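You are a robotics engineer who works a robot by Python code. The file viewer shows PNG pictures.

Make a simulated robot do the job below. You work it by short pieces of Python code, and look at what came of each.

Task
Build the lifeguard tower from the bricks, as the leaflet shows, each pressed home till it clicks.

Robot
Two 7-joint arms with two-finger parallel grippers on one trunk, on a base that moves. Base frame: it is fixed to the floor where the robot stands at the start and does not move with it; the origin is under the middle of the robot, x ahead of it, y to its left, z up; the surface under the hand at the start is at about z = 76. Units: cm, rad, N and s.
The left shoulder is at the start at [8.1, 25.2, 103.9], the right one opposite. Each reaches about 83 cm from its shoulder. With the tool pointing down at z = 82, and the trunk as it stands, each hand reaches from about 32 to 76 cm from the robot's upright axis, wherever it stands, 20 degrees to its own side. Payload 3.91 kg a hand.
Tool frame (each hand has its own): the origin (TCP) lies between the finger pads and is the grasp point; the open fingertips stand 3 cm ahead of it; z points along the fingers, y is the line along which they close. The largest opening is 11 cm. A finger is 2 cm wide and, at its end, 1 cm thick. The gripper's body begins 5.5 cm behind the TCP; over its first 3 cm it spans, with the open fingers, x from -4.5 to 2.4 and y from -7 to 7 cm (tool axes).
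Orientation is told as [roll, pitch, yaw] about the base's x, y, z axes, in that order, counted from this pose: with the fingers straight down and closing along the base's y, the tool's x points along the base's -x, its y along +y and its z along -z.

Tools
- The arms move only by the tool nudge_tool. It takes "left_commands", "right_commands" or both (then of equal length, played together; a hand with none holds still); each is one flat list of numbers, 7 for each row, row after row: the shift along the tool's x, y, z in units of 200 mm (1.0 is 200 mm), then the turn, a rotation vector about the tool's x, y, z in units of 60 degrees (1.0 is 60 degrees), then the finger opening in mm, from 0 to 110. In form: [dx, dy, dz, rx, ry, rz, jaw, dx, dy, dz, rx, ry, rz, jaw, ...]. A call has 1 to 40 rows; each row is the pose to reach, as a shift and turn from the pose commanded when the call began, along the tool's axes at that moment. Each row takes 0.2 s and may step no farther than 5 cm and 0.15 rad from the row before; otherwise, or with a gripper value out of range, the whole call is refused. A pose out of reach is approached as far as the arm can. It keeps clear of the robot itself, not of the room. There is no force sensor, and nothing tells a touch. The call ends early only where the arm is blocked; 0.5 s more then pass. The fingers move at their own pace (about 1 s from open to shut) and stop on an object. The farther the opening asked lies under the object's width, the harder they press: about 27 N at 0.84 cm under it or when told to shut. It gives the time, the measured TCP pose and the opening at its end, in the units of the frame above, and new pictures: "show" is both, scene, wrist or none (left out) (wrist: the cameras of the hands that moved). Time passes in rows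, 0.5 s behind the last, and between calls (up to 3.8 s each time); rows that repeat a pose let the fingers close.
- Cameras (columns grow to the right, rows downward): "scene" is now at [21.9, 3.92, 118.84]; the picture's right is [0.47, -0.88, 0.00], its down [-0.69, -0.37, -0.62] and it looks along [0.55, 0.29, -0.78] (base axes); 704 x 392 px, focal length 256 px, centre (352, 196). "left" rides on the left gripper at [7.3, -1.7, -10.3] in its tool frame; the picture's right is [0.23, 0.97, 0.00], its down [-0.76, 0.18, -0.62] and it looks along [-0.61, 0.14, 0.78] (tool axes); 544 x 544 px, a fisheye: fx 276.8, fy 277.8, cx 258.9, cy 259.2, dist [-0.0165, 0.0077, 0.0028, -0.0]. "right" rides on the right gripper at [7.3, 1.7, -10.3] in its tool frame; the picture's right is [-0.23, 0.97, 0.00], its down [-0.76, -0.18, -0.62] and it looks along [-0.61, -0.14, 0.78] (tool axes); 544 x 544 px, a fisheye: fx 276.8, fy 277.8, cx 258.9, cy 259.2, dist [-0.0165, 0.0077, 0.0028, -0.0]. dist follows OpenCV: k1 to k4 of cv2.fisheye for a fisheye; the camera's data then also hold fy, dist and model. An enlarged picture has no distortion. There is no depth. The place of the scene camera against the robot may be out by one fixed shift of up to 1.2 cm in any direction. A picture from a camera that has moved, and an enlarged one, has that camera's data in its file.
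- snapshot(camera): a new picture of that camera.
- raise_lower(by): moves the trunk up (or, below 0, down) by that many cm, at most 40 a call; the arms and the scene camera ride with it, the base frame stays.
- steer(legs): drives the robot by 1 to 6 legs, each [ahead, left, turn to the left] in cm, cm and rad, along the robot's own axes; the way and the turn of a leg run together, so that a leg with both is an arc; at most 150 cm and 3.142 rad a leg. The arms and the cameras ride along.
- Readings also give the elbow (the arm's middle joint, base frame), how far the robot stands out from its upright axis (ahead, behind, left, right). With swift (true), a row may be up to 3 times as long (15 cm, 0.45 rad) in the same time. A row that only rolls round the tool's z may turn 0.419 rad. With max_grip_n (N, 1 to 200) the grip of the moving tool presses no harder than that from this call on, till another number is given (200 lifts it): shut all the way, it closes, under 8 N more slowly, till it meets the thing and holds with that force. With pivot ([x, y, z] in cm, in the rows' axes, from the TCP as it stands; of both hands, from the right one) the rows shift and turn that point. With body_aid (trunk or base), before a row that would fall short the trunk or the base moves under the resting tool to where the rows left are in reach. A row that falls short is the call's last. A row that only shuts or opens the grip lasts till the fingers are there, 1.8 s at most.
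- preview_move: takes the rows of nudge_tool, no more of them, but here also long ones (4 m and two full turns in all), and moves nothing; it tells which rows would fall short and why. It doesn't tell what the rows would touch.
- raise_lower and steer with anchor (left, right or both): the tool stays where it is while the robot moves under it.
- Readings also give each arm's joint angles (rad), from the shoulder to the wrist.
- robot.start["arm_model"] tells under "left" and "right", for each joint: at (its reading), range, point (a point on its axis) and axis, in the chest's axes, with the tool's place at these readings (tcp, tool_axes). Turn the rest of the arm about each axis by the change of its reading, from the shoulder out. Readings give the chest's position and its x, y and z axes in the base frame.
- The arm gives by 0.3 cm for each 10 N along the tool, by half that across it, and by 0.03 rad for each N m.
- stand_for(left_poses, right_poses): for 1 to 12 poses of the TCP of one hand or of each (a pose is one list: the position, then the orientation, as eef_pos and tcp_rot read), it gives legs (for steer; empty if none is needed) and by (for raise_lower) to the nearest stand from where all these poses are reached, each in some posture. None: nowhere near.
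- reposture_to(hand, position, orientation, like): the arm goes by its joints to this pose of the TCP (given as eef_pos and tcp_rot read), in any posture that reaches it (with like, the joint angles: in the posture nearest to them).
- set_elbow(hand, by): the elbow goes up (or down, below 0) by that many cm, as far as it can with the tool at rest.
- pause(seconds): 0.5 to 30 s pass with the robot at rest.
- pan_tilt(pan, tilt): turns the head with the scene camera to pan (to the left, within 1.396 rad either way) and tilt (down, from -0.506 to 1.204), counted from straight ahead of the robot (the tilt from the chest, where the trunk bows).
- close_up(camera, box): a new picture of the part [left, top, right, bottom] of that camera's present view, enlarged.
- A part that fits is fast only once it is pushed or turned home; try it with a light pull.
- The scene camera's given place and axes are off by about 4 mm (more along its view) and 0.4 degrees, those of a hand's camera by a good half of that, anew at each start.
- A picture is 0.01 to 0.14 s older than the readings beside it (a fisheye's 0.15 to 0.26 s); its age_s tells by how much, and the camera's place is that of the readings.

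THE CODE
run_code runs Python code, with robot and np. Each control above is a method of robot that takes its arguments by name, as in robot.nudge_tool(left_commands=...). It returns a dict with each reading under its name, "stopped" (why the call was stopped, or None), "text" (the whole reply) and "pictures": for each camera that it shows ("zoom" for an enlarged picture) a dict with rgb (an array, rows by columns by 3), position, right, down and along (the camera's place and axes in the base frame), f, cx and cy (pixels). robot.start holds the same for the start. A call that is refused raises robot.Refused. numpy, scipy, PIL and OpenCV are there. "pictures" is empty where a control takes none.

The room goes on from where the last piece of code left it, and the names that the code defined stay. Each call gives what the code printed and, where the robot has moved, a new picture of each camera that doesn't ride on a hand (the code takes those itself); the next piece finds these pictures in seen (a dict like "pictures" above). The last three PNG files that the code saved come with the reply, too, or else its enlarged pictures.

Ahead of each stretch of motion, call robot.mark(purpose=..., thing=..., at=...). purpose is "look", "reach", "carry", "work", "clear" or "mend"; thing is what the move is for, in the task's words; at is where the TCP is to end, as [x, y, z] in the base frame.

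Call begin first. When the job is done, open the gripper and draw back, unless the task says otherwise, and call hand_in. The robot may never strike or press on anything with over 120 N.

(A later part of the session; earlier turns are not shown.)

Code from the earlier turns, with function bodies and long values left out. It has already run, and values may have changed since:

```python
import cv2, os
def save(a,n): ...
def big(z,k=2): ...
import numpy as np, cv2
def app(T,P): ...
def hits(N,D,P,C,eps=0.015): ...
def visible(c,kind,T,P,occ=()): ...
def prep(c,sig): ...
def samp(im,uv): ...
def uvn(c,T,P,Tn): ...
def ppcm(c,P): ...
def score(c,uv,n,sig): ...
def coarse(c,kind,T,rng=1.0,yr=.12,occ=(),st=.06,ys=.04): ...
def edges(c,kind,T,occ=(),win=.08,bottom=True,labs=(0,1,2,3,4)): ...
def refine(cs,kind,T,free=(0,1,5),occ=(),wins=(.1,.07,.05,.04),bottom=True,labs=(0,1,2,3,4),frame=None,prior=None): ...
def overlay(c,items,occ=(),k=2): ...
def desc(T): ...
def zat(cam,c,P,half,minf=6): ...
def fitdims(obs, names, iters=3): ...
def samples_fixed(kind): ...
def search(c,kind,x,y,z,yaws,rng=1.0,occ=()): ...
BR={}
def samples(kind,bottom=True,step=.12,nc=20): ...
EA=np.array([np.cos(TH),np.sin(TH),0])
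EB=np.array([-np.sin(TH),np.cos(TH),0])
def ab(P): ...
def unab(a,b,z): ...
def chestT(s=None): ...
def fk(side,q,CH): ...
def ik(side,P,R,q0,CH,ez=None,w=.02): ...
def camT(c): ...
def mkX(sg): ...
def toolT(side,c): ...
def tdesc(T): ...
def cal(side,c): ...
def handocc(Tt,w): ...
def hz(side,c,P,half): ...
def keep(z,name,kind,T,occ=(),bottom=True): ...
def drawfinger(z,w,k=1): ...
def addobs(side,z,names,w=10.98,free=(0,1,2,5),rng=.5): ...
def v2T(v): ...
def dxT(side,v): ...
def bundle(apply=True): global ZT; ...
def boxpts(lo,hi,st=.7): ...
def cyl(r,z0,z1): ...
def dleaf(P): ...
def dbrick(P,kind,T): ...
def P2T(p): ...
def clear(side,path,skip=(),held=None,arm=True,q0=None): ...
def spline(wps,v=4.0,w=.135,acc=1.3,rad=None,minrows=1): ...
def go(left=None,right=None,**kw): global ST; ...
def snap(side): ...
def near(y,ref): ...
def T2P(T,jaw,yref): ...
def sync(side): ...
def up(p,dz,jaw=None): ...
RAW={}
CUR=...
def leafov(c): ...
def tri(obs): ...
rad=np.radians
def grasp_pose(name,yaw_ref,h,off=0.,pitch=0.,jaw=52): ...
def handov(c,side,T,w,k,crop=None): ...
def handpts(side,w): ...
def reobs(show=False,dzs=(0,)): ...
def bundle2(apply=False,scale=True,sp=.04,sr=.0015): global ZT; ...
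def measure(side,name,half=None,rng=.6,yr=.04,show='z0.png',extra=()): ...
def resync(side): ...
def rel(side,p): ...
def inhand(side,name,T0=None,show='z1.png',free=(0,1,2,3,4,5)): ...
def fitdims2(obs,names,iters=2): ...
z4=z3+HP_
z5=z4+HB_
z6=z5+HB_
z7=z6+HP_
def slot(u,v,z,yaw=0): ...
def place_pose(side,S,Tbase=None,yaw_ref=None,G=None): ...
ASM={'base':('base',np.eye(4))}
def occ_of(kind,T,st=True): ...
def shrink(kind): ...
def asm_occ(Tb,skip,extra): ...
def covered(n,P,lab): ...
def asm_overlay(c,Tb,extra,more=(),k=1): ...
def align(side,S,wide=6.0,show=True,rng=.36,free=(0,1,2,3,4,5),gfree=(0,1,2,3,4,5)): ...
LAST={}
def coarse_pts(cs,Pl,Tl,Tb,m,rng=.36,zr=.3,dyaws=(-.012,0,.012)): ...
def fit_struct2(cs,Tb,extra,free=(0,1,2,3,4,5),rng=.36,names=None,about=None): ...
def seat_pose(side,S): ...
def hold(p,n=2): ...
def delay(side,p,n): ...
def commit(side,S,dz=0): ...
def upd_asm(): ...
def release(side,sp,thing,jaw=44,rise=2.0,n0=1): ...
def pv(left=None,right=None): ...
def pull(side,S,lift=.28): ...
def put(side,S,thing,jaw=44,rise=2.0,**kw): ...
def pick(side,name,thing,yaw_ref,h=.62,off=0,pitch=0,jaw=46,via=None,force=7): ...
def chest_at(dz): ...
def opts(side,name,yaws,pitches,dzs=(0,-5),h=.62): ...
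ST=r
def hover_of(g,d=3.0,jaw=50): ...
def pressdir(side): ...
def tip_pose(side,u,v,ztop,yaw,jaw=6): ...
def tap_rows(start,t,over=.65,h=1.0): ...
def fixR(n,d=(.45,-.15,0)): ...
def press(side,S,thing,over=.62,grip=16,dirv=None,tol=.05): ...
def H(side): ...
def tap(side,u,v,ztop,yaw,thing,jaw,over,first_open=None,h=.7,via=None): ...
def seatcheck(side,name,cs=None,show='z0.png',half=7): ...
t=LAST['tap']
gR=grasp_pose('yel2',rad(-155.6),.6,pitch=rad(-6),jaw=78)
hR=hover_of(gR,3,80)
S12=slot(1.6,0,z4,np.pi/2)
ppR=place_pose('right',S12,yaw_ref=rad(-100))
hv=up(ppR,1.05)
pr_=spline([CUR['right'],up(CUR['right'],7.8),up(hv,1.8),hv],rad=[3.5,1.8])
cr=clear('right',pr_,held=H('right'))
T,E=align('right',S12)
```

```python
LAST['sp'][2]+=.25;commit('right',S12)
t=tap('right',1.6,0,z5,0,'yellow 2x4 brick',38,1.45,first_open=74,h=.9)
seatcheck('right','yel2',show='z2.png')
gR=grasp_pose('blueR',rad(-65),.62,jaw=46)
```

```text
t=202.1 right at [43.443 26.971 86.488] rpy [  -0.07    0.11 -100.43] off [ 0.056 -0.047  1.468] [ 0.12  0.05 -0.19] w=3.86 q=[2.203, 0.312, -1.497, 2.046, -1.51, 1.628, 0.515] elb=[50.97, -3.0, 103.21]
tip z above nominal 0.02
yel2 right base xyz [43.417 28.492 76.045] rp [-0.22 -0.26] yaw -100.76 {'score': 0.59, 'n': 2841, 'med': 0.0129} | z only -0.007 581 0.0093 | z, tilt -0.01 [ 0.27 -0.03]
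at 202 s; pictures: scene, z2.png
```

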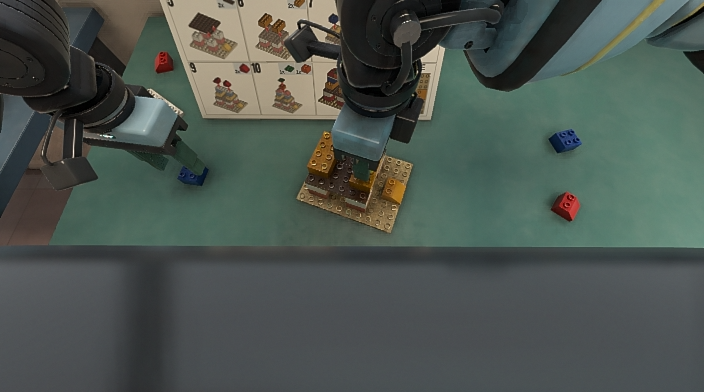

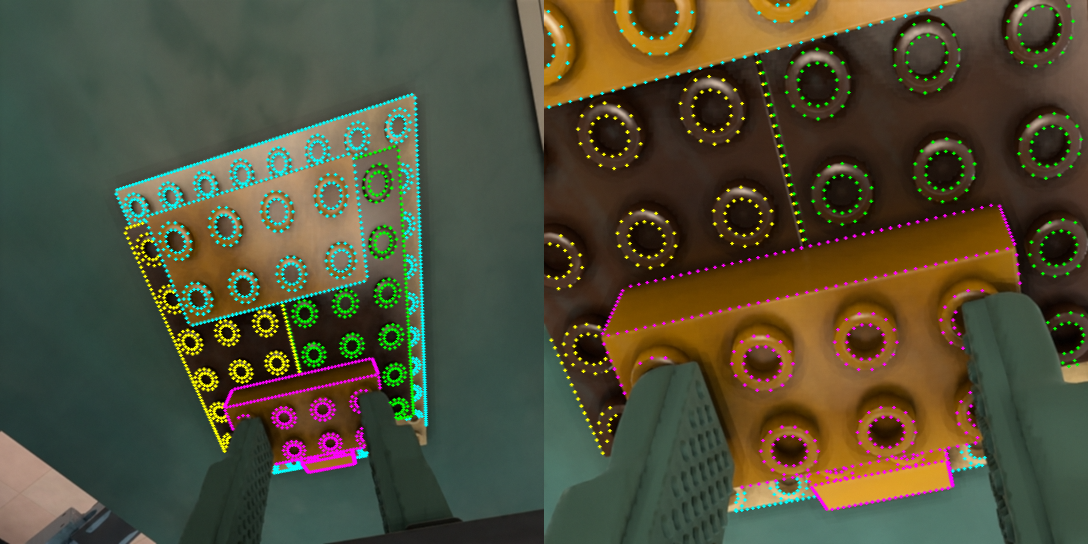

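```python
fixR('blueR',(.3,-.1,0));gR=grasp_pose('blueR',rad(-65),.62,jaw=46);hR=hover_of(gR)
pr_=spline([CUR['right'],up(t,2.0),up(hR,5),hR],rad=[1.5,3]);print(clear('right',pr_,skip=['yel2','blueR']))
assert pv(right=pr_)
robot.mark(purpose='reach',thing='blue brick',at=[float(x) for x in gR[:3]])
r=go(right=hold(pr_))
seatcheck('scene','yel2',show=None)
snap('left');measure('left','blueL',show=None);okL=pick('left','blueL','blue brick',rad(1));os.rename('z1.png','z0.png')
snap('right');measure('right','blueR',show=None);okR=pick('right','blueR','blue brick',rad(-65))
```

```text
({'brown1': (1.4, (0, 'finger')), 'brown2': (1.4, (0, 'finger')), 'whiteR1': (2.0, (0, 'finger')), 'whiteR2': (2.0, (0, 'finger'))}, array([ 2.28,  1.23, -1.71,  1.98, -1.56,  1.52, -1.08]))
preview: every row is in reach
t=205.5 right at [56.94  -6.315 82.638] rpy [ -0.18  -0.26 -65.53] off [-0.062 -0.035  0.018] [-0.31  0.05  0.04] w=4.96 q=[2.03, 1.234, -1.421, 1.991, -1.609, 1.609, -1.079] elb=[35.98, -28.66, 100.83]
yel2 scene base xyz [43.219 28.082 75.762] rp [-0.43 -0.17] yaw -101.05 {'score': 0.57, 'n': 5141, 'med': 0.0106} | z only -0.007 939 0.0105 | z, tilt -0.005 [ 0.35 -0.28]
blueL xyz [39.816 55.45  75.944] rp [0. 0.] yaw 1.46 score 0.7 360 0.0074 moved [-0.    0.11 -0.06]
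clearance {}
t=208.3 left at [39.858 55.268 79.702] rpy [ 0.2  -0.05  1.27] off [-0.031  0.006  0.093] [ 0.2  -0.05  0.04] w=3.12 q=[1.855, 1.108, -1.34, 2.297, 1.428, -1.625, 1.025] elb=[21.06, 79.54, 97.66]
in hand blueL pos [-0.021 -0.042  3.641] world xyz [39.884 55.239 76.061] rp [-0.18  0.24] yaw 1.37 score 0.67 303 0.0073
HELD
blueR xyz [57.011 -6.272 75.991] rp [0. 0.] yaw 24.59 score 0.75 361 0.0055 moved [ 0.01  0.01 -0.01]
clearance {}
t=211.0 right at [56.958 -6.31  79.649] rpy [ -0.21  -0.33 -65.55] off [-0.114 -0.082  0.056] [-0.39  0.05 -0.1 ] w=3.12 q=[2.019, 1.232, -1.496, 1.984, -1.649, 1.531, -1.079] elb=[36.13, -28.56, 100.31]
in hand blueR pos [0.006 0.001 3.578] world xyz [56.953 -6.329 76.071] rp [-0.13  0.1 ] yaw 24.50 score 0.72 288 0.0081
HELD
at 211 s; pictures: scene, z0.png, z1.png
```

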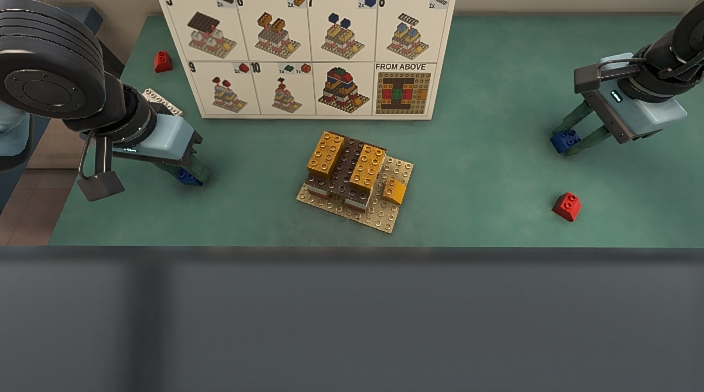

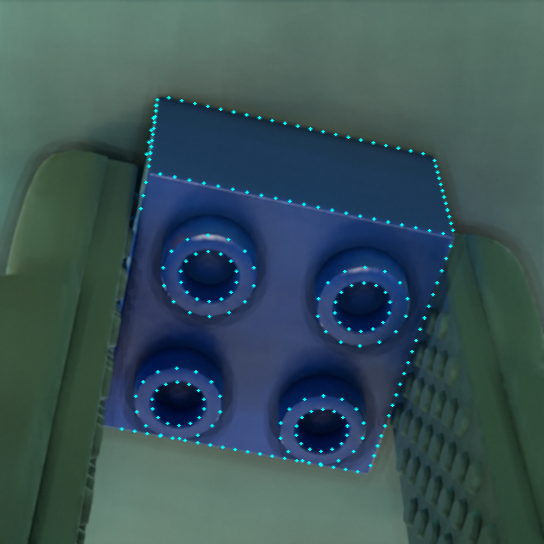

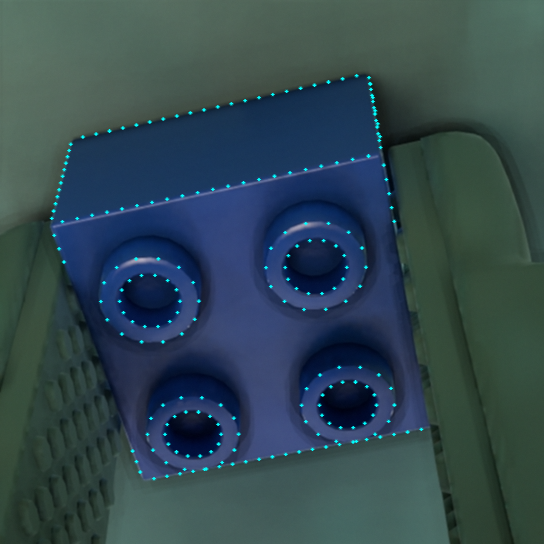

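```python
S13=slot(-4.8,0,z5);ppL=place_pose('left',S13,yaw_ref=rad(-10));hv=up(ppL,1.05)
pl=spline([CUR['left'],up(CUR['left'],9.5),up(hv,1.8),hv],rad=[5,1.8])
wR=np.r_[unab(52,-5,89),0,0,rad(-85),0];pr_=spline([CUR['right'],up(CUR['right'],6),wR],rad=[4])
print(len(pl),clear('left',pl,held=H('left')),clear('right',pr_,held=H('right')))
assert pv(pl,pr_)
robot.mark(purpose='carry',thing='blue brick',at=[float(x) for x in ppL[:3]])
r=go(left=hold(pl),right=hold(pr_),max_grip_n=14)
T,E=align('left',S13)
assert np.hypot(*E[:2,3])<.5
ok=put('left',S13,'blue brick',over=.7)
```

```text
11 ({'yel1': (0.6, (10, 'brick')), 'brown1': (2.5, (10, 'brick')), 'brown2': (2.6, (10, 'brick')), 'yel2': (2.6, (10, 'finger')), 'whiteL1': (3.2, (10, 'brick')), 'whiteL2': (3.2, (10, 'brick'))}, array([ 1.99,  0.34, -1.24,  2.04,  1.54, -1.89,  1.31])) ({}, array([ 2.03,  1.01, -1.2 ,  2.16, -1.5 ,  1.82, -0.34]))
preview: every row is in reach
t=213.7 left at [44.216 33.207 87.639] rpy [ -0.15   0.05 -10.75] off [-0.058 -0.056 -0.092] [-0.14  0.08  0.13] w=3.09 q=[2.142, 0.377, -1.395, 2.039, 1.62, -1.73, 1.307] elb=[38.86, 63.02, 101.56]
t=213.7 right at [52.137  4.039 88.918] rpy [ -0.1    0.11 -85.07] off [ 0.052  0.024 -0.082] [ 0.11  0.11 -0.07] w=3.07 q=[2.208, 1.031, -1.415, 2.157, -1.45, 1.714, -0.353] elb=[41.04, -24.41, 103.15]
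in hand blueL pos [-0.017 -0.028  3.626] world xyz [44.222 33.168 84.013] rp [-0.31  0.42] yaw -10.51 score 0.62 302 0.0076
base xyz [43.373 28.386 75.823] rp [-0.3   0.12] yaw -100.60 {'score': 0.59, 'n': 2387, 'med': 0.0114}
>> brick minus slot (slot axes): [-0.073 -0.087  1.139] tilt/yaw [-0.44  0.11  0.08]
t=214.6 left at [44.213 33.128 87.134] rpy [ -0.16   0.01 -10.88] off [-0.128 -0.051 -0.058] [-0.16  0.04  0.09] w=3.09 q=[2.135, 0.375, -1.401, 2.039, 1.609, -1.724, 1.306] elb=[39.18, 63.5, 101.23]
in hand blueL pos [-0.02  -0.035  3.631] world xyz [44.223 33.08  83.502] rp [-0.47  0.34] yaw -10.67 score 0.61 303 0.0078
base xyz [43.285 28.403 75.933] rp [-0.2   0.17] yaw -100.74 {'score': 0.58, 'n': 2370, 'med': 0.0112}
>> brick minus slot (slot axes): [0.007 0.024 0.515] tilt/yaw [-0.63  0.14  0.06]
t=216.5 left at [44.219 33.11  86.553] rpy [ -0.04  -0.11 -10.77] off [-0.098 -0.082  0.577] [-0.06 -0.1   0.26] w=3.06 q=[2.124, 0.375, -1.408, 2.039, 1.593, -1.719, 1.304] elb=[39.13, 62.92, 101.15]
in hand blueL pos [-0.024 -0.036  3.627] world xyz [44.242 33.067 82.927] rp [-0.37  0.08] yaw -10.58 score 0.63 285 0.008
base xyz [43.32  28.393 75.891] rp [-0.17  0.15] yaw -100.71 {'score': 0.59, 'n': 2445, 'med': 0.0111}
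>> brick minus slot (slot axes): [ 0.017  0.016 -0.017] tilt/yaw [-0.52 -0.09  0.13]
SEATED
t=217.6 left at [44.192 33.124 87.046] rpy [ -0.01   0.1  -10.9 ] off [-0.124 -0.068  0.01 ] [0.01 0.1  0.13] w=3.06 q=[2.129, 0.375, -1.403, 2.039, 1.602, -1.726, 1.306] elb=[38.85, 62.91, 101.11]
in hand blueL pos [-0.046 -0.042  3.65 ] world xyz [44.223 33.074 83.396] rp [-0.57  0.11] yaw -10.81 score 0.62 285 0.0073
base xyz [43.248 28.425 76.381] rp [-0.35  0.23] yaw -100.84 {'score': 0.57, 'n': 2356, 'med': 0.0103}
>> brick minus slot (slot axes): [ 0.023  0.04  -0.043] tilt/yaw [-0.8  -0.24  0.03]
pull: hand rose 0.49 gap grew -0.026 FAST
t=219.2 left at [44.36  33.206 88.674] rpy [  0.01  -0.11 -10.79] off [ 0.043  0.014 -0.002] [-0.01 -0.11  0.24] w=4.39 q=[2.154, 0.372, -1.374, 2.032, 1.639, -1.749, 1.307] elb=[39.16, 63.04, 102.1]
at 219 s; pictures: scene, z0.png
```

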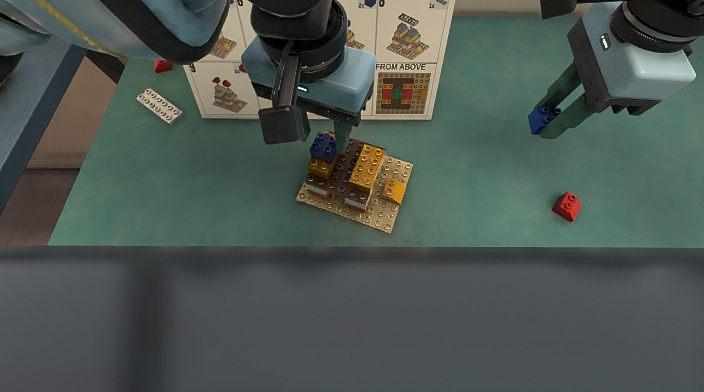

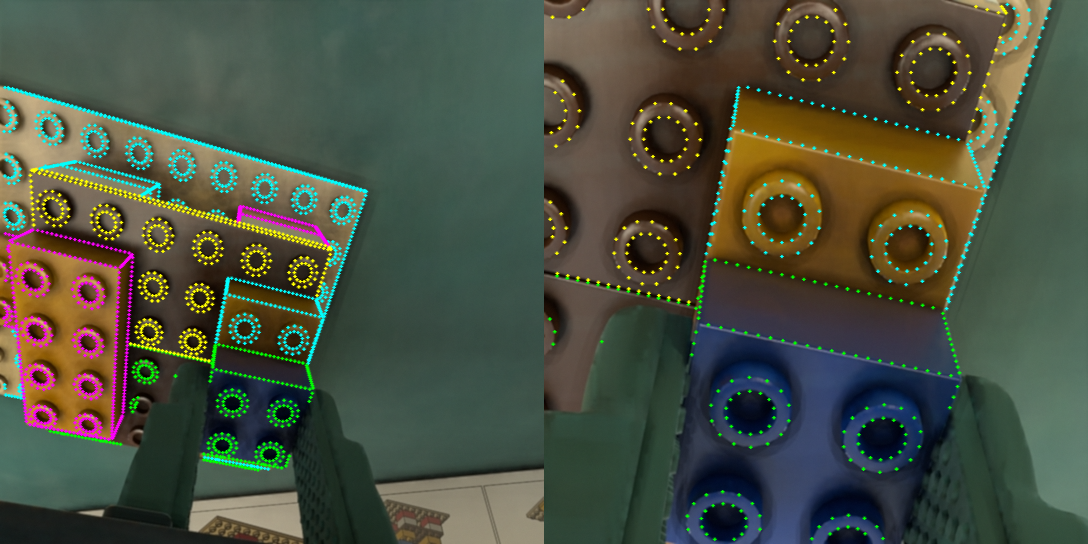

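```python
pull.__defaults__=(.3,)
gL=grasp_pose('plateW',rad(-26),.08,jaw=110);hL=hover_of(gL,2.6,110)
pl=spline([CUR['left'],up(CUR['left'],1.8),np.r_[unab(55,52,88.5),0,0,rad(-22),100],up(hL,2.2),hL],rad=[1.5,8,2])
S14=slot(1.6,0,z5);ppR=place_pose('right',S14,yaw_ref=rad(-100));hv=up(ppR,1.05)
pr_=spline([CUR['right'],up(hv,1.8),hv],rad=[1.8]);pr_=delay('right',pr_,len(pl)-len(pr_))
cl=clear('left',pl,skip=['plateW']);print(len(pl),cl,clear('right',pr_,held=H('right')),clear('left',[gL],skip=['plateW'],arm=False));print([round(float(np.linalg.norm(a[:3]-b[:3])),1) for a,b in zip(pl,pr_)])
assert pv(pl,pr_) and all(v[0]>1.5 for k,v in cl[0].items() if k in('leaf','wall','forearm-leaf'))
robot.mark(purpose='carry',thing='blue brick',at=[float(x) for x in ppR[:3]])
r=go(left=hold(pl),right=hold(pr_),max_grip_n=14)
T,E=align('right',S14)
assert np.hypot(*E[:2,3])<.5
ok=put('right',S14,'blue brick',over=.7)
```

```text
14 ({'blueL': (1.3, (0, 'finger')), 'plateW_s': (1.6, (13, 'finger')), 'leaf': (2.9, (13, 'finger')), 'yel1': (3.1, (0, 'finger'))}, array([ 2.18,  1.04, -1.62,  1.67,  1.57, -1.52,  0.  ])) ({'yel2': (0.6, (13, 'brick')), 'brown1': (2.6, (13, 'brick')), 'brown2': (2.6, (13, 'brick')), 'whiteR1': (3.2, (13, 'brick')), 'whiteR2': (3.2, (13, 'brick')), 'blueL': (3.2, (12, 'brick')), 'yel1': (3.3, (13, 'brick'))}, array([ 2.19,  0.3 , -1.44,  2.06, -1.5 ,  1.68,  0.55])) ({'plateW_s': (0.0, (0, 'finger')), 'leaf': (2.6, (0, 'finger'))}, array([ 2.15,  0.37, -1.37,  2.03,  1.64, -1.75,  1.31]))
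[30.2, 31.8, 34.9, 38.4, 41.2, 42.8, 43.4, 43.5, 43.5, 43.4, 42.9, 42.6, 42.2, 42.2]
preview: every row is in reach
t=222.5 left at [52.56  67.482 81.645] rpy [ -0.07  -0.14 -26.46] off [ 0.04  -0.048 -0.035] [-0.13 -0.09  0.  ] w=10.99 q=[2.051, 1.038, -1.436, 1.67, 1.511, -1.6, -0.002] elb=[23.66, 78.58, 99.81]
t=222.5 right at [42.911 26.915 87.706] rpy [  -0.08   -0.02 -100.72] off [-0.034  0.066  0.037] [-0.01  0.08  0.16] w=3.07 q=[2.243, 0.309, -1.478, 2.059, -1.461, 1.639, 0.541] elb=[50.55, -3.06, 104.31]
in hand blueR pos [0.018 0.001 3.584] world xyz [42.91  26.932 84.122] rp [ 0.45 -0.06] yaw -10.60 score 0.66 286 0.0065
base xyz [43.411 28.59  75.964] rp [-0.08 -0.06] yaw -100.71 {'score': 0.59, 'n': 3062, 'med': 0.0119}
>> brick minus slot (slot axes): [ 0.132 -0.196  1.115] tilt/yaw [ 0.51 -0.15  0.11]
t=223.4 right at [43.196 27.052 87.087] rpy [  -0.08   -0.03 -101.26] off [ 0.036  0.112 -0.066] [-0.02  0.09 -0.26] w=3.07 q=[2.234, 0.311, -1.489, 2.053, -1.475, 1.634, 0.543] elb=[50.83, -2.91, 103.94]
in hand blueR pos [0.021 0.005 3.572] world xyz [43.199 27.071 83.515] rp [ 0.39 -0.03] yaw -11.16 score 0.69 285 0.0062
base xyz [43.408 28.644 75.93 ] rp [-0.16 -0.11] yaw -100.77 {'score': 0.6, 'n': 3042, 'med': 0.0125}
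>> brick minus slot (slot axes): [-0.001  0.068  0.542] tilt/yaw [ 0.49 -0.18 -0.39]
t=225.3 right at [43.104 27.004 86.735] rpy [  -0.08    0.06 -100.8 ] off [0.013 0.053 0.824] [ 0.08  0.07 -0.19] w=3.07 q=[2.222, 0.311, -1.497, 2.056, -1.491, 1.628, 0.536] elb=[50.78, -2.88, 103.73]
in hand blueR pos [ 0.005 -0.003  3.583] world xyz [43.098 27.015 83.151] rp [0.31 0.16] yaw -10.70 score 0.68 284 0.0069
base xyz [43.377 28.592 76.125] rp [-0.16 -0.06] yaw -100.78 {'score': 0.6, 'n': 2925, 'med': 0.0122}
>> brick minus slot (slot axes): [ 0.009  0.002 -0.016] tilt/yaw [0.37 0.   0.08]
SEATED
t=226.4 right at [43.154 26.952 86.88 ] rpy [  -0.02   -0.07 -100.69] off [ 0.062  0.001 -0.03 ] [-0.07  0.04 -0.08] w=3.07 q=[2.246, 0.311, -1.504, 2.056, -1.471, 1.618, 0.534] elb=[50.7, -2.97, 104.23]
in hand blueR pos [ 0.004 -0.002  3.589] world xyz [43.15  26.952 83.29 ] rp [0.17 0.01] yaw -10.56 score 0.67 285 0.0066
base xyz [43.43  28.514 76.267] rp [-0.1 -0.2] yaw -100.69 {'score': 0.59, 'n': 2937, 'med': 0.0123}
>> brick minus slot (slot axes): [ 0.012  0.002 -0.022] tilt/yaw [ 0.37 -0.09  0.13]
pull: hand rose 0.15 gap grew -0.007 FAST
t=228.1 right at [43.136 27.036 88.604] rpy [   0.08    0.11 -100.8 ] off [ 0.044  0.085 -0.006] [ 0.09 -0.1  -0.18] w=4.39 q=[2.271, 0.309, -1.473, 2.051, -1.435, 1.641, 0.538] elb=[50.56, -2.7, 104.98]
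at 228 s; pictures: scene, z0.png
```

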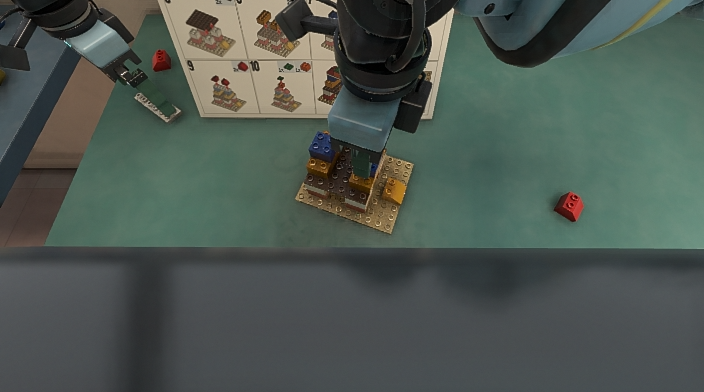

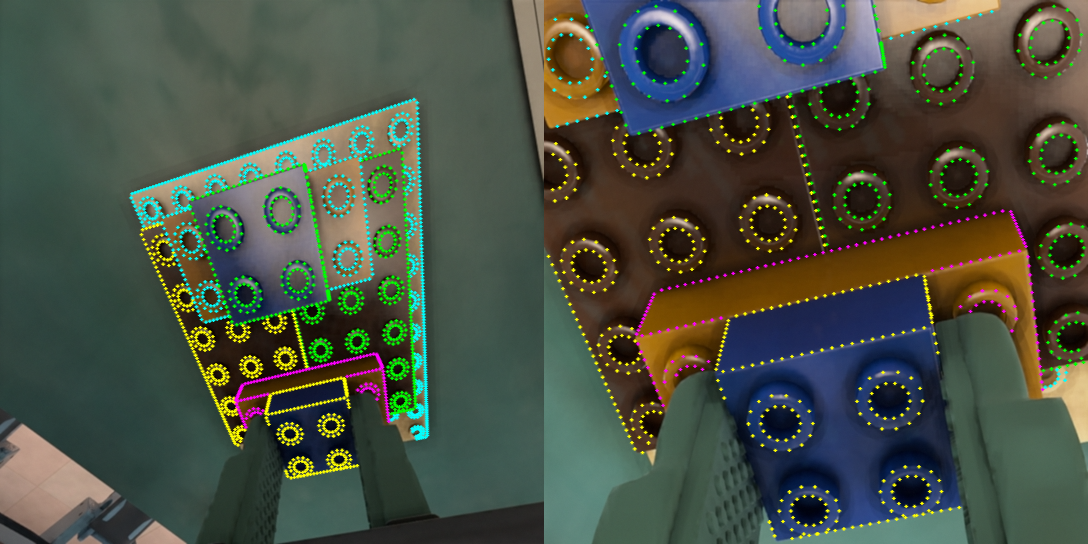

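```python
BR.pop('plateW_s')
snap('left');measure('left','plateW',show='z2.png');okL=pick('left','plateW','white 2x6 plate',rad(-26),h=.1,jaw=110);assert okL
S15=slot(-1.6,0,z6);ppL=place_pose('left',S15,yaw_ref=rad(-10));hv=up(ppL,1.05)
pl=spline([CUR['left'],up(CUR['left'],6),np.r_[unab(53,45,90.5),0,0,rad(-17),0],up(hv,1.8),hv],rad=[3,8,1.8])
fixR('slopeR',(.2,0,0));gR=grasp_pose('slopeR',rad(-119),.6,off=.4,jaw=46);hR=hover_of(gR)
pr_=spline([CUR['right'],up(CUR['right'],1.5),np.r_[unab(45,0,89.5),0,0,rad(-112),50],up(hR,2),hR],rad=[1.2,8,2])
cl=clear('left',pl,held=H('left'));print(len(pl),cl,len(pr_),clear('right',np.vstack([pr_,gR]),skip=['slopeR']))
assert pv(pl,np.vstack([pr_,gR])) and all(v[0]>1.5 for k,v in cl[0].items() if k in('leaf','wall','forearm-leaf'))
robot.mark(purpose='carry',thing='white 2x6 plate',at=[float(x) for x in ppL[:3]])
r=go(left=hold(pl),right=hold(pr_),max_grip_n=12)
T,E=align('left',S15,wide=7)
```

```text
plateW xyz [52.64  67.424 76.04 ] rp [0. 0.] yaw 63.45 score 0.67 709 0.0063 moved [ 0.12 -0.11  0.04]
clearance {'leaf': (2.6, (4, 'finger'))}
t=230.7 left at [52.494 67.415 79.072] rpy [ -0.18  -0.14 -26.38] off [-0.104 -0.101 -0.09 ] [-0.22 -0.04  0.17] w=9.54 q=[2.007, 1.033, -1.443, 1.665, 1.484, -1.555, -0.003] elb=[23.59, 78.72, 98.63]
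in hand plateW pos [-0.007 -0.018  3.132] world xyz [52.495 67.384 75.941] rp [-0.35 -0.22] yaw 63.73 score 0.64 705 0.0064
HELD
15 ({'blueR': (0.6, (14, 'brick')), 'blueL': (0.7, (14, 'brick')), 'yel2': (2.5, (14, 'brick')), 'yel1': (2.6, (14, 'brick')), 'leaf': (3.2, (0, 'finger'))}, array([ 2.06,  0.25, -1.25,  2.  ,  1.58, -1.88,  1.37])) 12 ({'blueR': (1.3, (0, 'finger')), 'yel2': (3.0, (0, 'finger'))}, array([ 2.8 ,  1.37, -2.36,  2.44, -1.63,  1.37,  0.14]))
preview: every row is in reach
t=234.2 left at [43.816 30.047 89.068] rpy [ -0.08  -0.16 -11.02] off [ 0.093 -0.058 -0.074] [-0.11 -0.14 -0.22] w=9.53 q=[2.218, 0.286, -1.428, 1.995, 1.674, -1.695, 1.358] elb=[40.09, 60.56, 104.14]
t=234.2 right at [44.723 -4.786 82.642] rpy [   0.13   -0.05 -118.94] off [ 0.053 -0.054  0.042] [-0.11 -0.09  0.09] w=4.98 q=[2.065, 1.436, -1.477, 2.449, -1.592, 1.574, 0.113] elb=[29.88, -31.88, 101.56]
in hand plateW pos [-0.015 -0.017  3.132] world xyz [43.835 30.022 85.936] rp [-0.25 -0.16] yaw 78.98 score 0.68 732 0.0061
base xyz [43.391 28.492 75.955] rp [-0.13  0.08] yaw -100.74 {'score': 0.59, 'n': 2429, 'med': 0.0109}
>> brick minus slot (slot axes): [0.    0.128 1.019] tilt/yaw [-0.38 -0.08 -0.28]
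at 234 s; pictures: scene, z2.png, z1.png, z0.png
```

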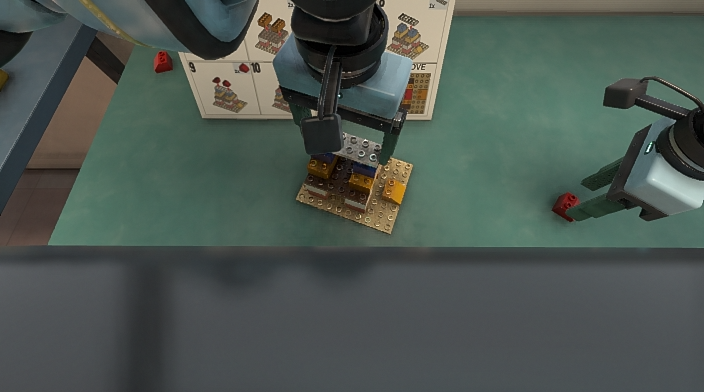

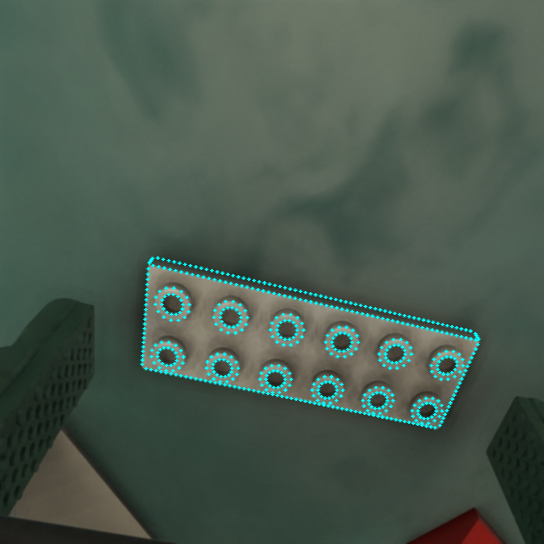

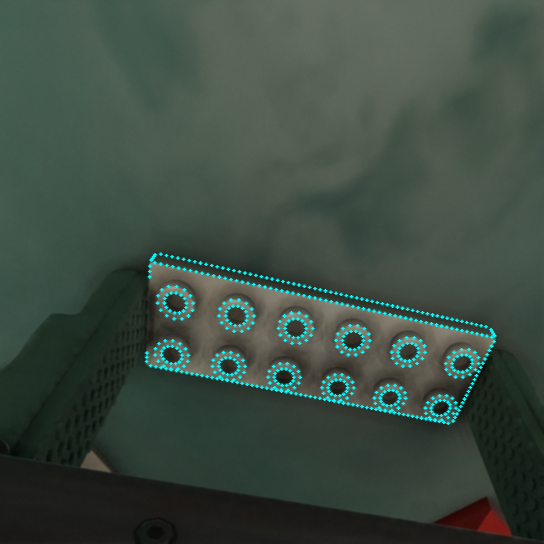

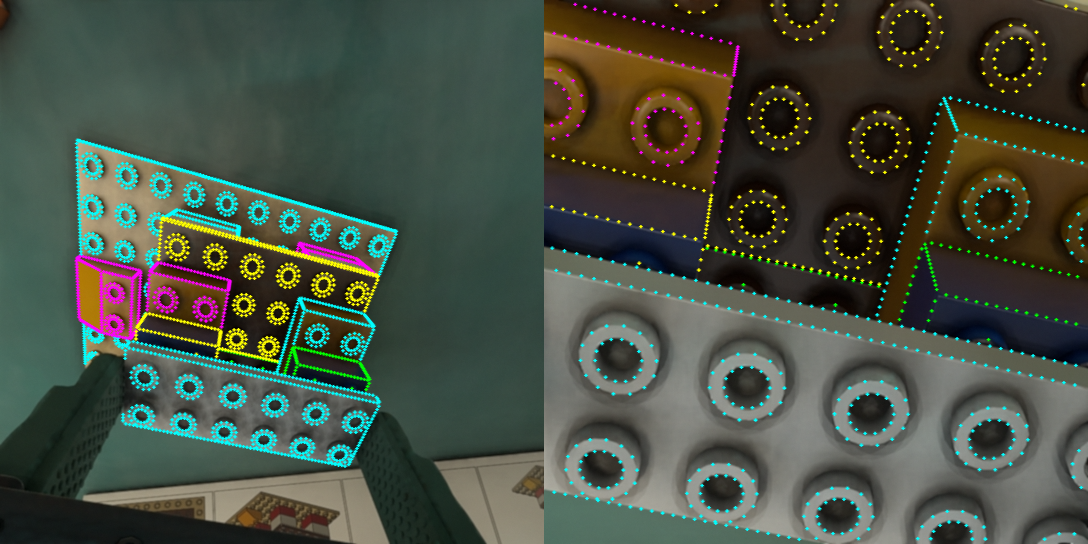

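```python
ok=press('left',S15,'white 2x6 plate',over=.5,grip=15)
E=LAST['E']
if np.hypot(*E[:2,3])<.06 and E[2,3]<.35 and abs(LAST['e']).max()<1.5:
    LAST['sp'][2]+=max(0,E[2,3]-.05);commit('left',S15)
    t=tap('left',-1.6,0,z7,rad(90),'white 2x6 plate',70,1.4,first_open=108,h=.85)
    seatcheck('left','plateW',show='z1.png')
```

```text
t=235.1 left at [43.7   30.161 88.695] rpy [ -0.02  -0.12 -10.48] off [ 0.105  0.03  -0.027] [-0.04 -0.12  0.05] w=9.53 q=[2.238, 0.291, -1.447, 2.005, 1.682, -1.674, 1.372] elb=[40.07, 60.49, 103.92]
in hand plateW pos [-0.01  -0.019  3.121] world xyz [43.713 30.137 85.574] rp [-0.17 -0.15] yaw 79.49 score 0.7 733 0.0059
base xyz [43.387 28.593 75.893] rp [-0.22  0.15] yaw -100.66 {'score': 0.6, 'n': 2387, 'med': 0.0104}
>> brick minus slot (slot axes): [-0.004 -0.002  0.717] tilt/yaw [-0.39  0.    0.15]
t=237.0 left at [43.503 30.09  88.363] rpy [ -0.09  -0.43 -10.62] off [-0.091 -0.039  0.857] [-0.17 -0.41  0.06] w=9.5 q=[2.229, 0.293, -1.45, 2.009, 1.667, -1.669, 1.372] elb=[40.36, 60.61, 103.68]
in hand plateW pos [-0.013 -0.015  3.126] world xyz [43.534 30.065 85.237] rp [-0.54 -0.07] yaw 79.37 score 0.68 718 0.0056
base xyz [43.199 28.518 75.996] rp [-0.26  0.09] yaw -100.60 {'score': 0.59, 'n': 2368, 'med': 0.0101}
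>> brick minus slot (slot axes): [0.003 0.003 0.279] tilt/yaw [-0.81  0.03 -0.03]
NOT SEATED
t=242.6 left at [43.492 30.147 89.083] rpy [ -0.07  -0.43 -10.51] off [-0.001  0.056  1.453] [-0.15 -0.41  0.09] w=7.04 q=[2.232, 0.29, -1.435, 2.007, 1.679, -1.684, 1.375] elb=[40.13, 60.47, 104.15]
tip z above nominal 0.05
plateW left base xyz [43.281 28.563 76.062] rp [-0.29  0.06] yaw -100.52 {'score': 0.6, 'n': 2518, 'med': 0.01} | z only -0.002 889 0.0086 | z, tilt -0.001 [0.59 0.09]
at 243 s; pictures: scene, z0.png, z1.png
```

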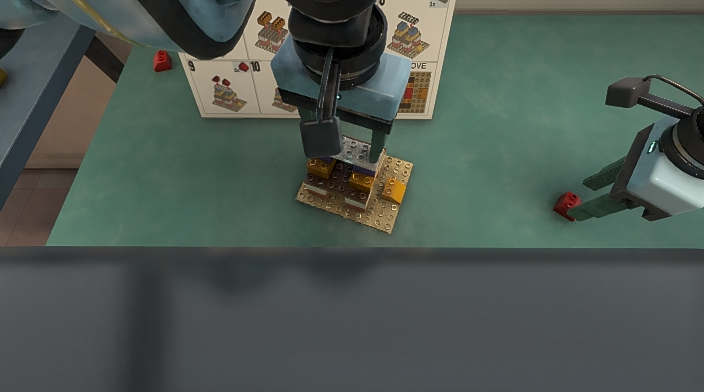

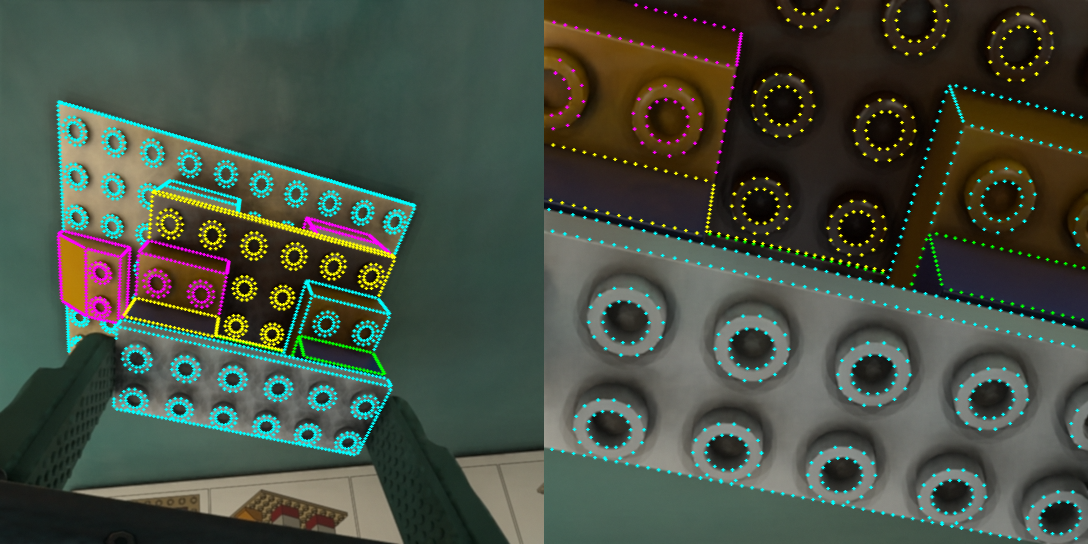

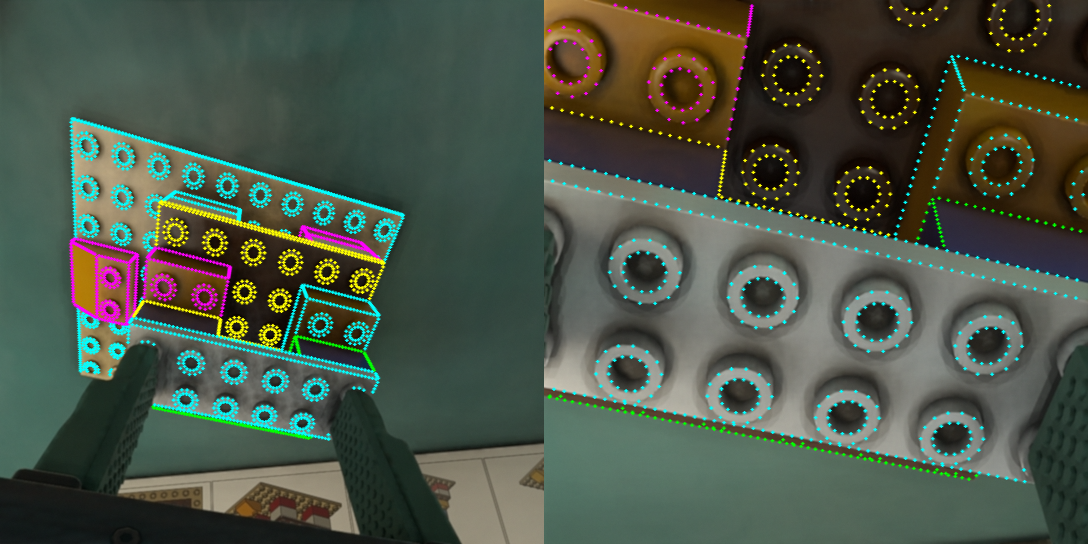

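```python
gL=grasp_pose('slopeL',rad(-63),.6,off=-.4,jaw=46);hL=hover_of(gL)
pl=spline([CUR['left'],up(t,2),np.r_[unab(55,55,90.5),0,0,rad(-45),50],up(hL,3)+np.r_[1.0*EB-2*EA,0,0,0,0],hL],rad=[1.5,10,2.5])
cl=clear('left',np.vstack([pl,gL]),skip=['slopeL','plateW']);print(len(pl),cl)
assert pv(pl) and all(v[0]>2 for k,v in cl[0].items() if k in('leaf','wall','forearm-leaf'))
robot.mark(purpose='reach',thing='red slope brick',at=[float(x) for x in gL[:3]])
r=go(left=hold(pl))
for n in('blueL','blueR','plateW'): seatcheck('scene',n,show='z2.png')
measure('left','slopeL',show=None);okL=pick('left','slopeL','red slope brick',rad(-63),h=.55,off=-.4);os.rename('z1.png','z0.png')
snap('right');measure('right','slopeR',show=None);okR=pick('right','slopeR','red slope brick',rad(-119),h=.55,off=.4)
```

```text
18 ({'blueL': (0.1, (0, 'finger')), 'blueR': (0.1, (0, 'finger')), 'yel1': (2.1, (0, 'finger')), 'yel2': (2.1, (0, 'finger'))}, array([ 2.3 ,  0.71, -1.94,  1.05,  1.8 , -1.37, -0.98]))
preview: every row is in reach
t=246.7 left at [62.61  71.122 82.411] rpy [ -0.13   0.04 -63.46] off [-0.073 -0.026 -0.189] [-0.02  0.14  0.07] w=5.12 q=[2.075, 0.733, -1.391, 1.059, 1.452, -1.635, -0.958] elb=[32.03, 72.91, 99.83]
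Traceback (most recent call last):
  File "code100", line 8, in <module>
    for n in('blueL','blueR','plateW'): seatcheck('scene',n,show='z2.png')
                                        ~~~~~~~~~^^^^^^^^^^^^^^^^^^^^^^^^^
  File "code84", line 11, in seatcheck
    T1,i1=refine(cs,k,T@S,free=(2,),occ=oc,wins=(.08,.05,.04),bottom=False,labs=(0,1,2));T2,i2=refine(cs,k,T1,free=(2,3,4),occ=oc,wins=(.05,.04),bottom=False,labs=(0,1,2));E=inv(T@S)@T2
          ~~~~~~^^^^^^^^^^^^^^^^^^^^^^^^^^^^^^^^^^^^^^^^^^^^^^^^^^^^^^^^^^^^^^^^^^^^^^^^
ValueError: need at least one array to concatenate
at 247 s; pictures: scene, 723_zoom.png, 724_zoom.png
```

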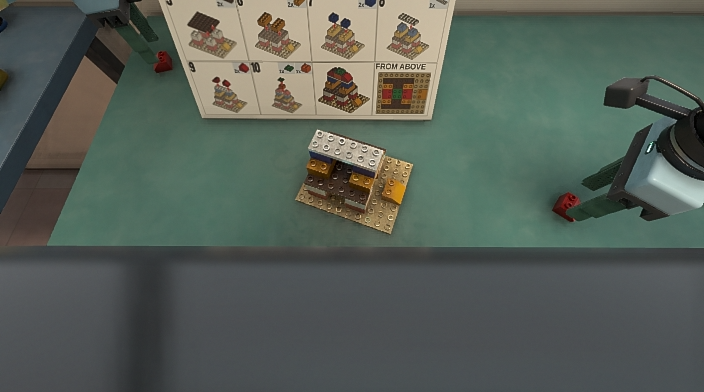

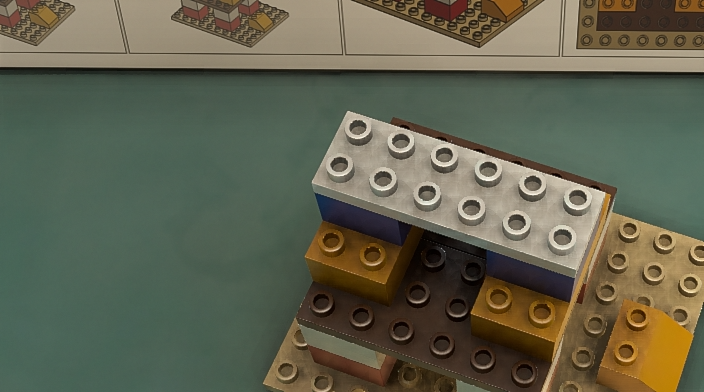

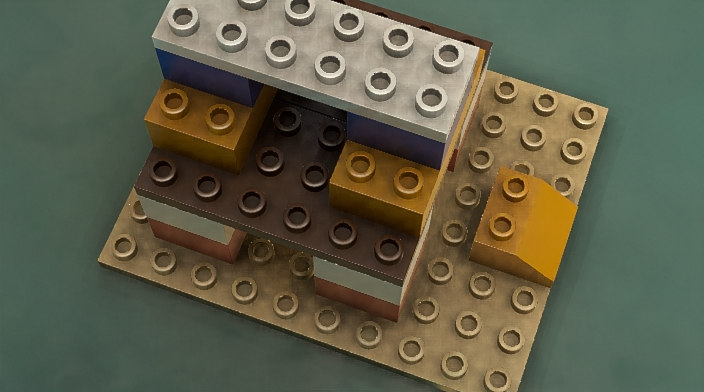

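```python
seatcheck('scene','plateW',show='z2.png')
snap('left');measure('left','slopeL',show=None);okL=pick('left','slopeL','red slope brick',rad(-63),h=.55,off=-.4);os.rename('z1.png','z0.png')
snap('right');measure('right','slopeR',show=None);okR=pick('right','slopeR','red slope brick',rad(-119),h=.55,off=.4)
```

```text
plateW scene base xyz [43.158 28.165 75.756] rp [-0.44 -0.17] yaw -100.91 {'score': 0.56, 'n': 4430, 'med': 0.01} | z only -0.016 1180 0.0097 | z, tilt -0.007 [0.74 0.05]
slopeL xyz [62.569 71.371 75.837] rp [0. 0.] yaw 116.49 score 0.72 290 0.0051 moved [ 0.06 -0.13 -0.16]
clearance {}
t=249.5 left at [62.752 70.937 79.535] rpy [ -0.18  -0.   -63.4 ] off [-0.069 -0.102 -0.042] [-0.08  0.16  0.19] w=3.12 q=[2.025, 0.724, -1.391, 1.047, 1.435, -1.587, -0.96] elb=[32.18, 72.44, 98.77]
in hand slopeL pos [ 0.52  -0.025  3.562] world xyz [62.487 71.386 75.973] rp [-0.02 -0.21] yaw 117.00 score 0.61 242 0.0061
HELD
slopeR xyz [44.633 -5.219 76.024] rp [0. 0.] yaw -119.14 score 0.74 273 0.0062 moved [ 0.16 -0.14  0.02]
clearance {}
t=252.3 right at [44.611 -4.797 79.566] rpy [   0.04   -0.06 -119.42] off [-0.157  0.018  0.035] [-0.07 -0.01 -0.19] w=3.13 q=[2.025, 1.433, -1.553, 2.438, -1.684, 1.503, 0.119] elb=[30.14, -31.96, 100.91]
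in hand slopeR pos [-0.365 -0.009  3.512] world xyz [44.424 -5.115 76.055] rp [-0.12 -0.01] yaw -119.26 score 0.64 252 0.0058
HELD
at 252 s; pictures: scene, z2.png, z0.png, z1.png
```

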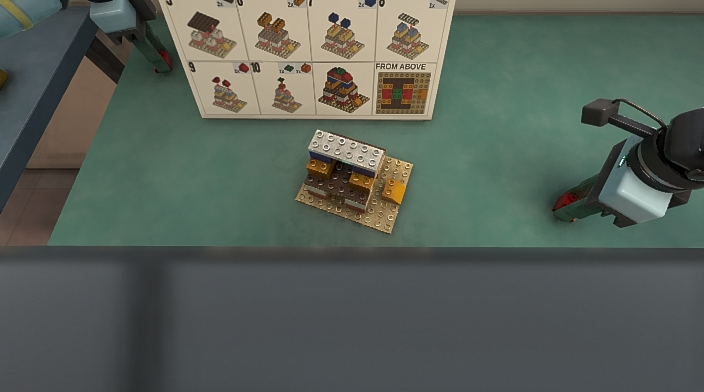

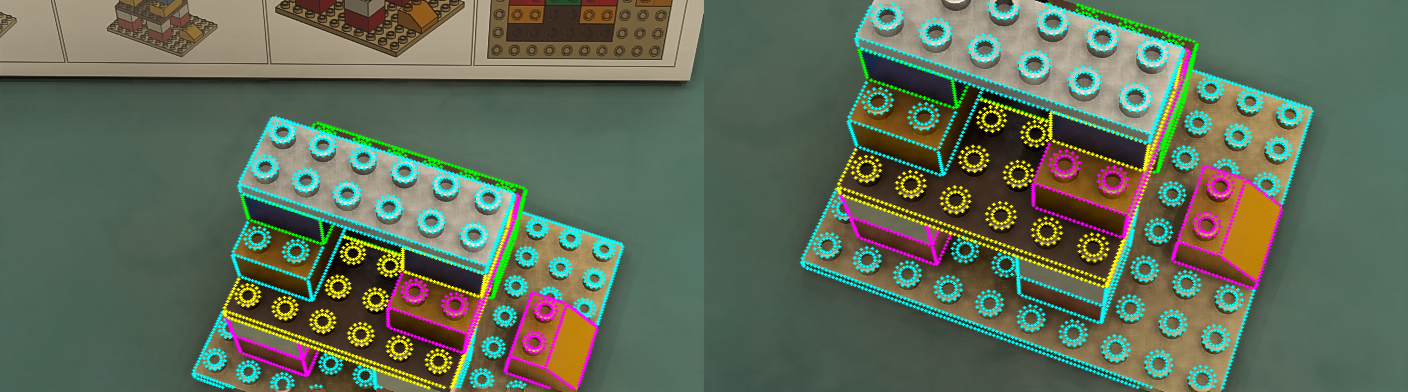

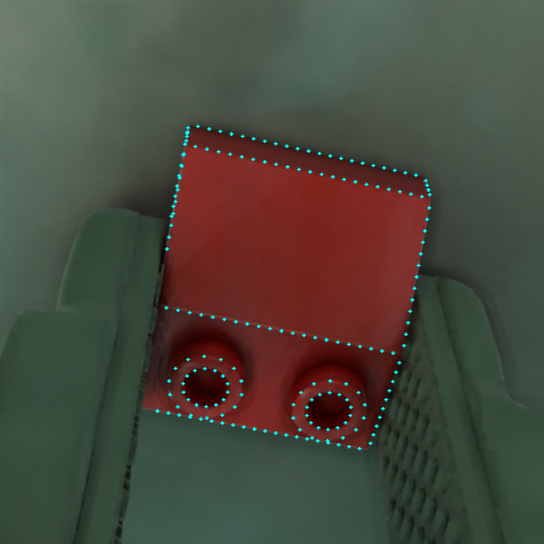

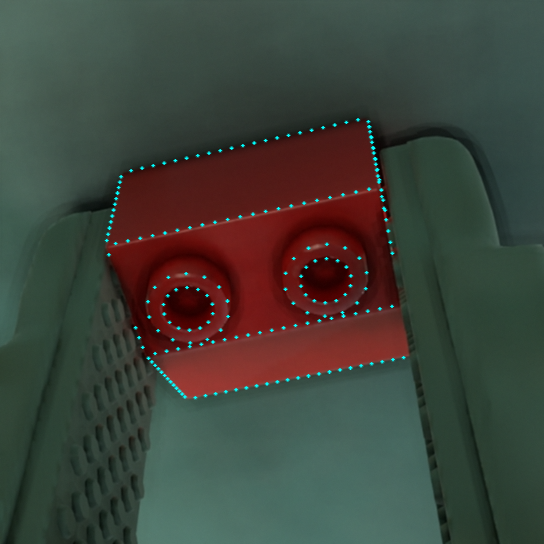

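```python
S16=slot(1.6,0,z7,0);ppR=place_pose('right',S16,yaw_ref=rad(-100));hv=up(ppR,1.05);print(np.degrees(ppR[5]))
pr_=spline([CUR['right'],up(CUR['right'],10.5)+np.r_[2*EA,0,0,0,0],up(hv,1.8),hv],rad=[6,1.8])
wL=np.r_[unab(53,52,91),0,0,rad(-85),0];pl=spline([CUR['left'],up(CUR['left'],6),wL],rad=[4])
cl=clear('left',pl,held=H('left'));print(len(pl),cl,len(pr_),clear('right',pr_,held=H('right')))
assert pv(pl,pr_) and all(v[0]>2 for k,v in cl[0].items() if k in('leaf','wall','forearm-leaf'))
robot.mark(purpose='carry',thing='red slope brick',at=[float(x) for x in ppR[:3]])
r=go(left=hold(pl),right=hold(pr_),max_grip_n=12)
T,E=align('right',S16)
assert np.hypot(*E[:2,3])<.5 and abs(LAST['e'][2])<3
ok=put('right',S16,'red slope brick',over=.66,grip=14)
```

```text
-100.80282070554284
10 ({}, array([ 1.9 ,  1.08, -0.98,  2.1 ,  1.64, -1.94, -0.66])) 14 ({'plateW': (0.6, (13, 'brick')), 'blueR': (1.3, (13, 'brick')), 'yel2': (3.2, (13, 'brick'))}, array([ 2.12,  0.26, -1.29,  2.03, -1.5 ,  1.84,  0.55]))
preview: every row is in reach
t=255.6 left at [43.383 60.247 91.026] rpy [  0.1    0.06 -85.05] off [ 0.112 -0.091  0.026] [ 0.07 -0.09 -0.05] w=3.11 q=[2.135, 1.136, -1.286, 2.103, 1.686, -1.796, -0.674] elb=[20.37, 79.87, 102.77]
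t=255.6 right at [43.124 27.317 90.045] rpy [  -0.19    0.09 -101.07] off [ 0.015 -0.053 -0.117] [ 0.12  0.17 -0.26] w=3.08 q=[2.264, 0.298, -1.454, 2.028, -1.424, 1.656, 0.531] elb=[50.52, -2.72, 105.72]
in hand slopeR pos [-0.323  0.02   3.461] world xyz [43.072 27.003 86.583] rp [-0.23  1.3 ] yaw -100.84 score 0.63 218 0.0044
base xyz [43.314 28.605 75.892] rp [-0.17 -0.09] yaw -100.65 {'score': 0.6, 'n': 3364, 'med': 0.0114}
>> brick minus slot (slot axes): [0.036 0.026 1.088] tilt/yaw [-0.06  1.39 -0.19]
t=256.5 right at [43.201 27.336 89.552] rpy [  -0.16    0.02 -100.54] off [ 0.115 -0.073 -0.122] [0.05 0.15 0.07] w=3.08 q=[2.255, 0.297, -1.461, 2.032, -1.435, 1.651, 0.525] elb=[50.73, -2.33, 105.79]
in hand slopeR pos [-0.334  0.019  3.471] world xyz [43.149 27.007 86.081] rp [0.05 1.17] yaw -100.15 score 0.6 209 0.0037
base xyz [43.478 28.561 75.939] rp [-0.09 -0.09] yaw -100.63 {'score': 0.58, 'n': 3230, 'med': 0.0121}
>> brick minus slot (slot axes): [ 0.004 -0.053  0.539] tilt/yaw [0.14 1.27 0.48]
t=258.4 right at [43.13  27.345 89.191] rpy [  -0.07    0.17 -101.05] off [-0.011 -0.057  0.717] [0.18 0.04 0.05] w=3.07 q=[2.246, 0.297, -1.47, 2.032, -1.45, 1.646, 0.531] elb=[50.64, -2.59, 105.14]
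in hand slopeR pos [-0.287  0.029  3.407] world xyz [43.101 27.068 85.783] rp [-0.11  1.56] yaw -100.68 score 0.59 219 0.0066
base xyz [43.325 28.582 76.081] rp [-0.18 -0.03] yaw -100.60 {'score': 0.59, 'n': 3076, 'med': 0.0109}
>> brick minus slot (slot axes): [-0.066  0.029  0.102] tilt/yaw [ 0.07  1.58 -0.08]
NOT SEATED
at 258 s; pictures: scene, z0.png
```

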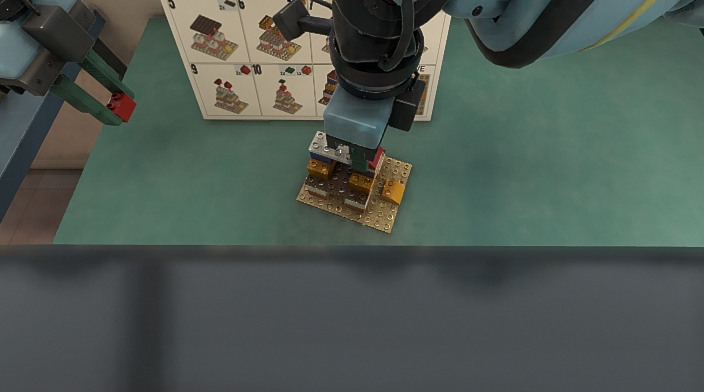

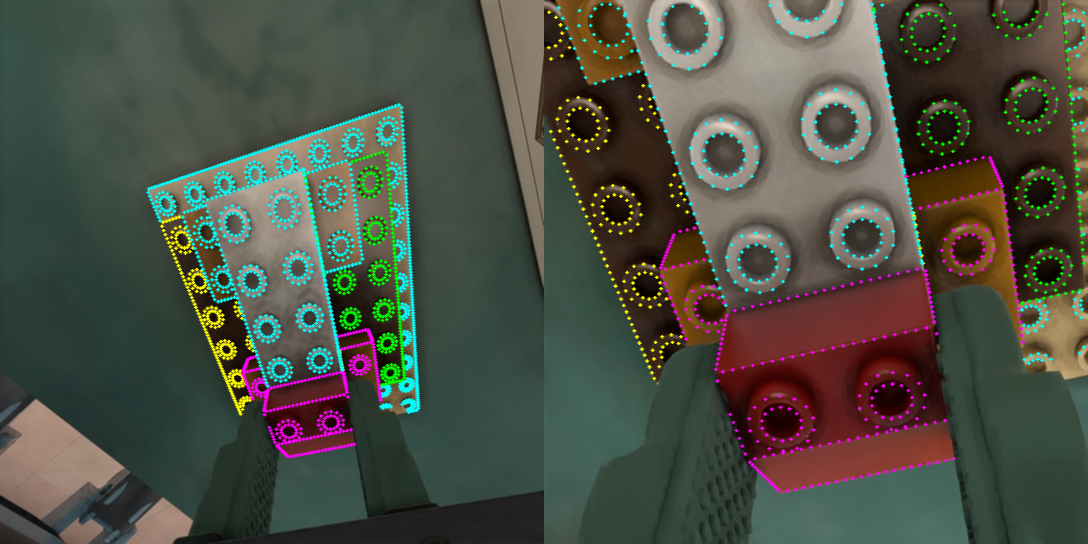

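```python
ASM['slopeR']=('slope',S16)
seatcheck('right','slopeR',show='z0.png')
try: seatcheck('scene','slopeR',show='z1.png')
except Exception as ex: print('scene: hidden')
del ASM['slopeR']
z=hz('right',RAW['right'],app(LAST['T']@S16,[-.8,0,.8]),2.2);im=(255*(big(z)/255.)**.6);save(im,'z2.png')
```

```text
slopeR right base xyz [43.327 28.584 76.076] rp [-0.15 -0.01] yaw -100.60 {'score': 0.59, 'n': 2984, 'med': 0.0112} | z only 0.013 304 0.0109 | z, tilt 0.014 [0.34 0.11]
scene: hidden
at 258 s; pictures: z0.png, z2.png
```

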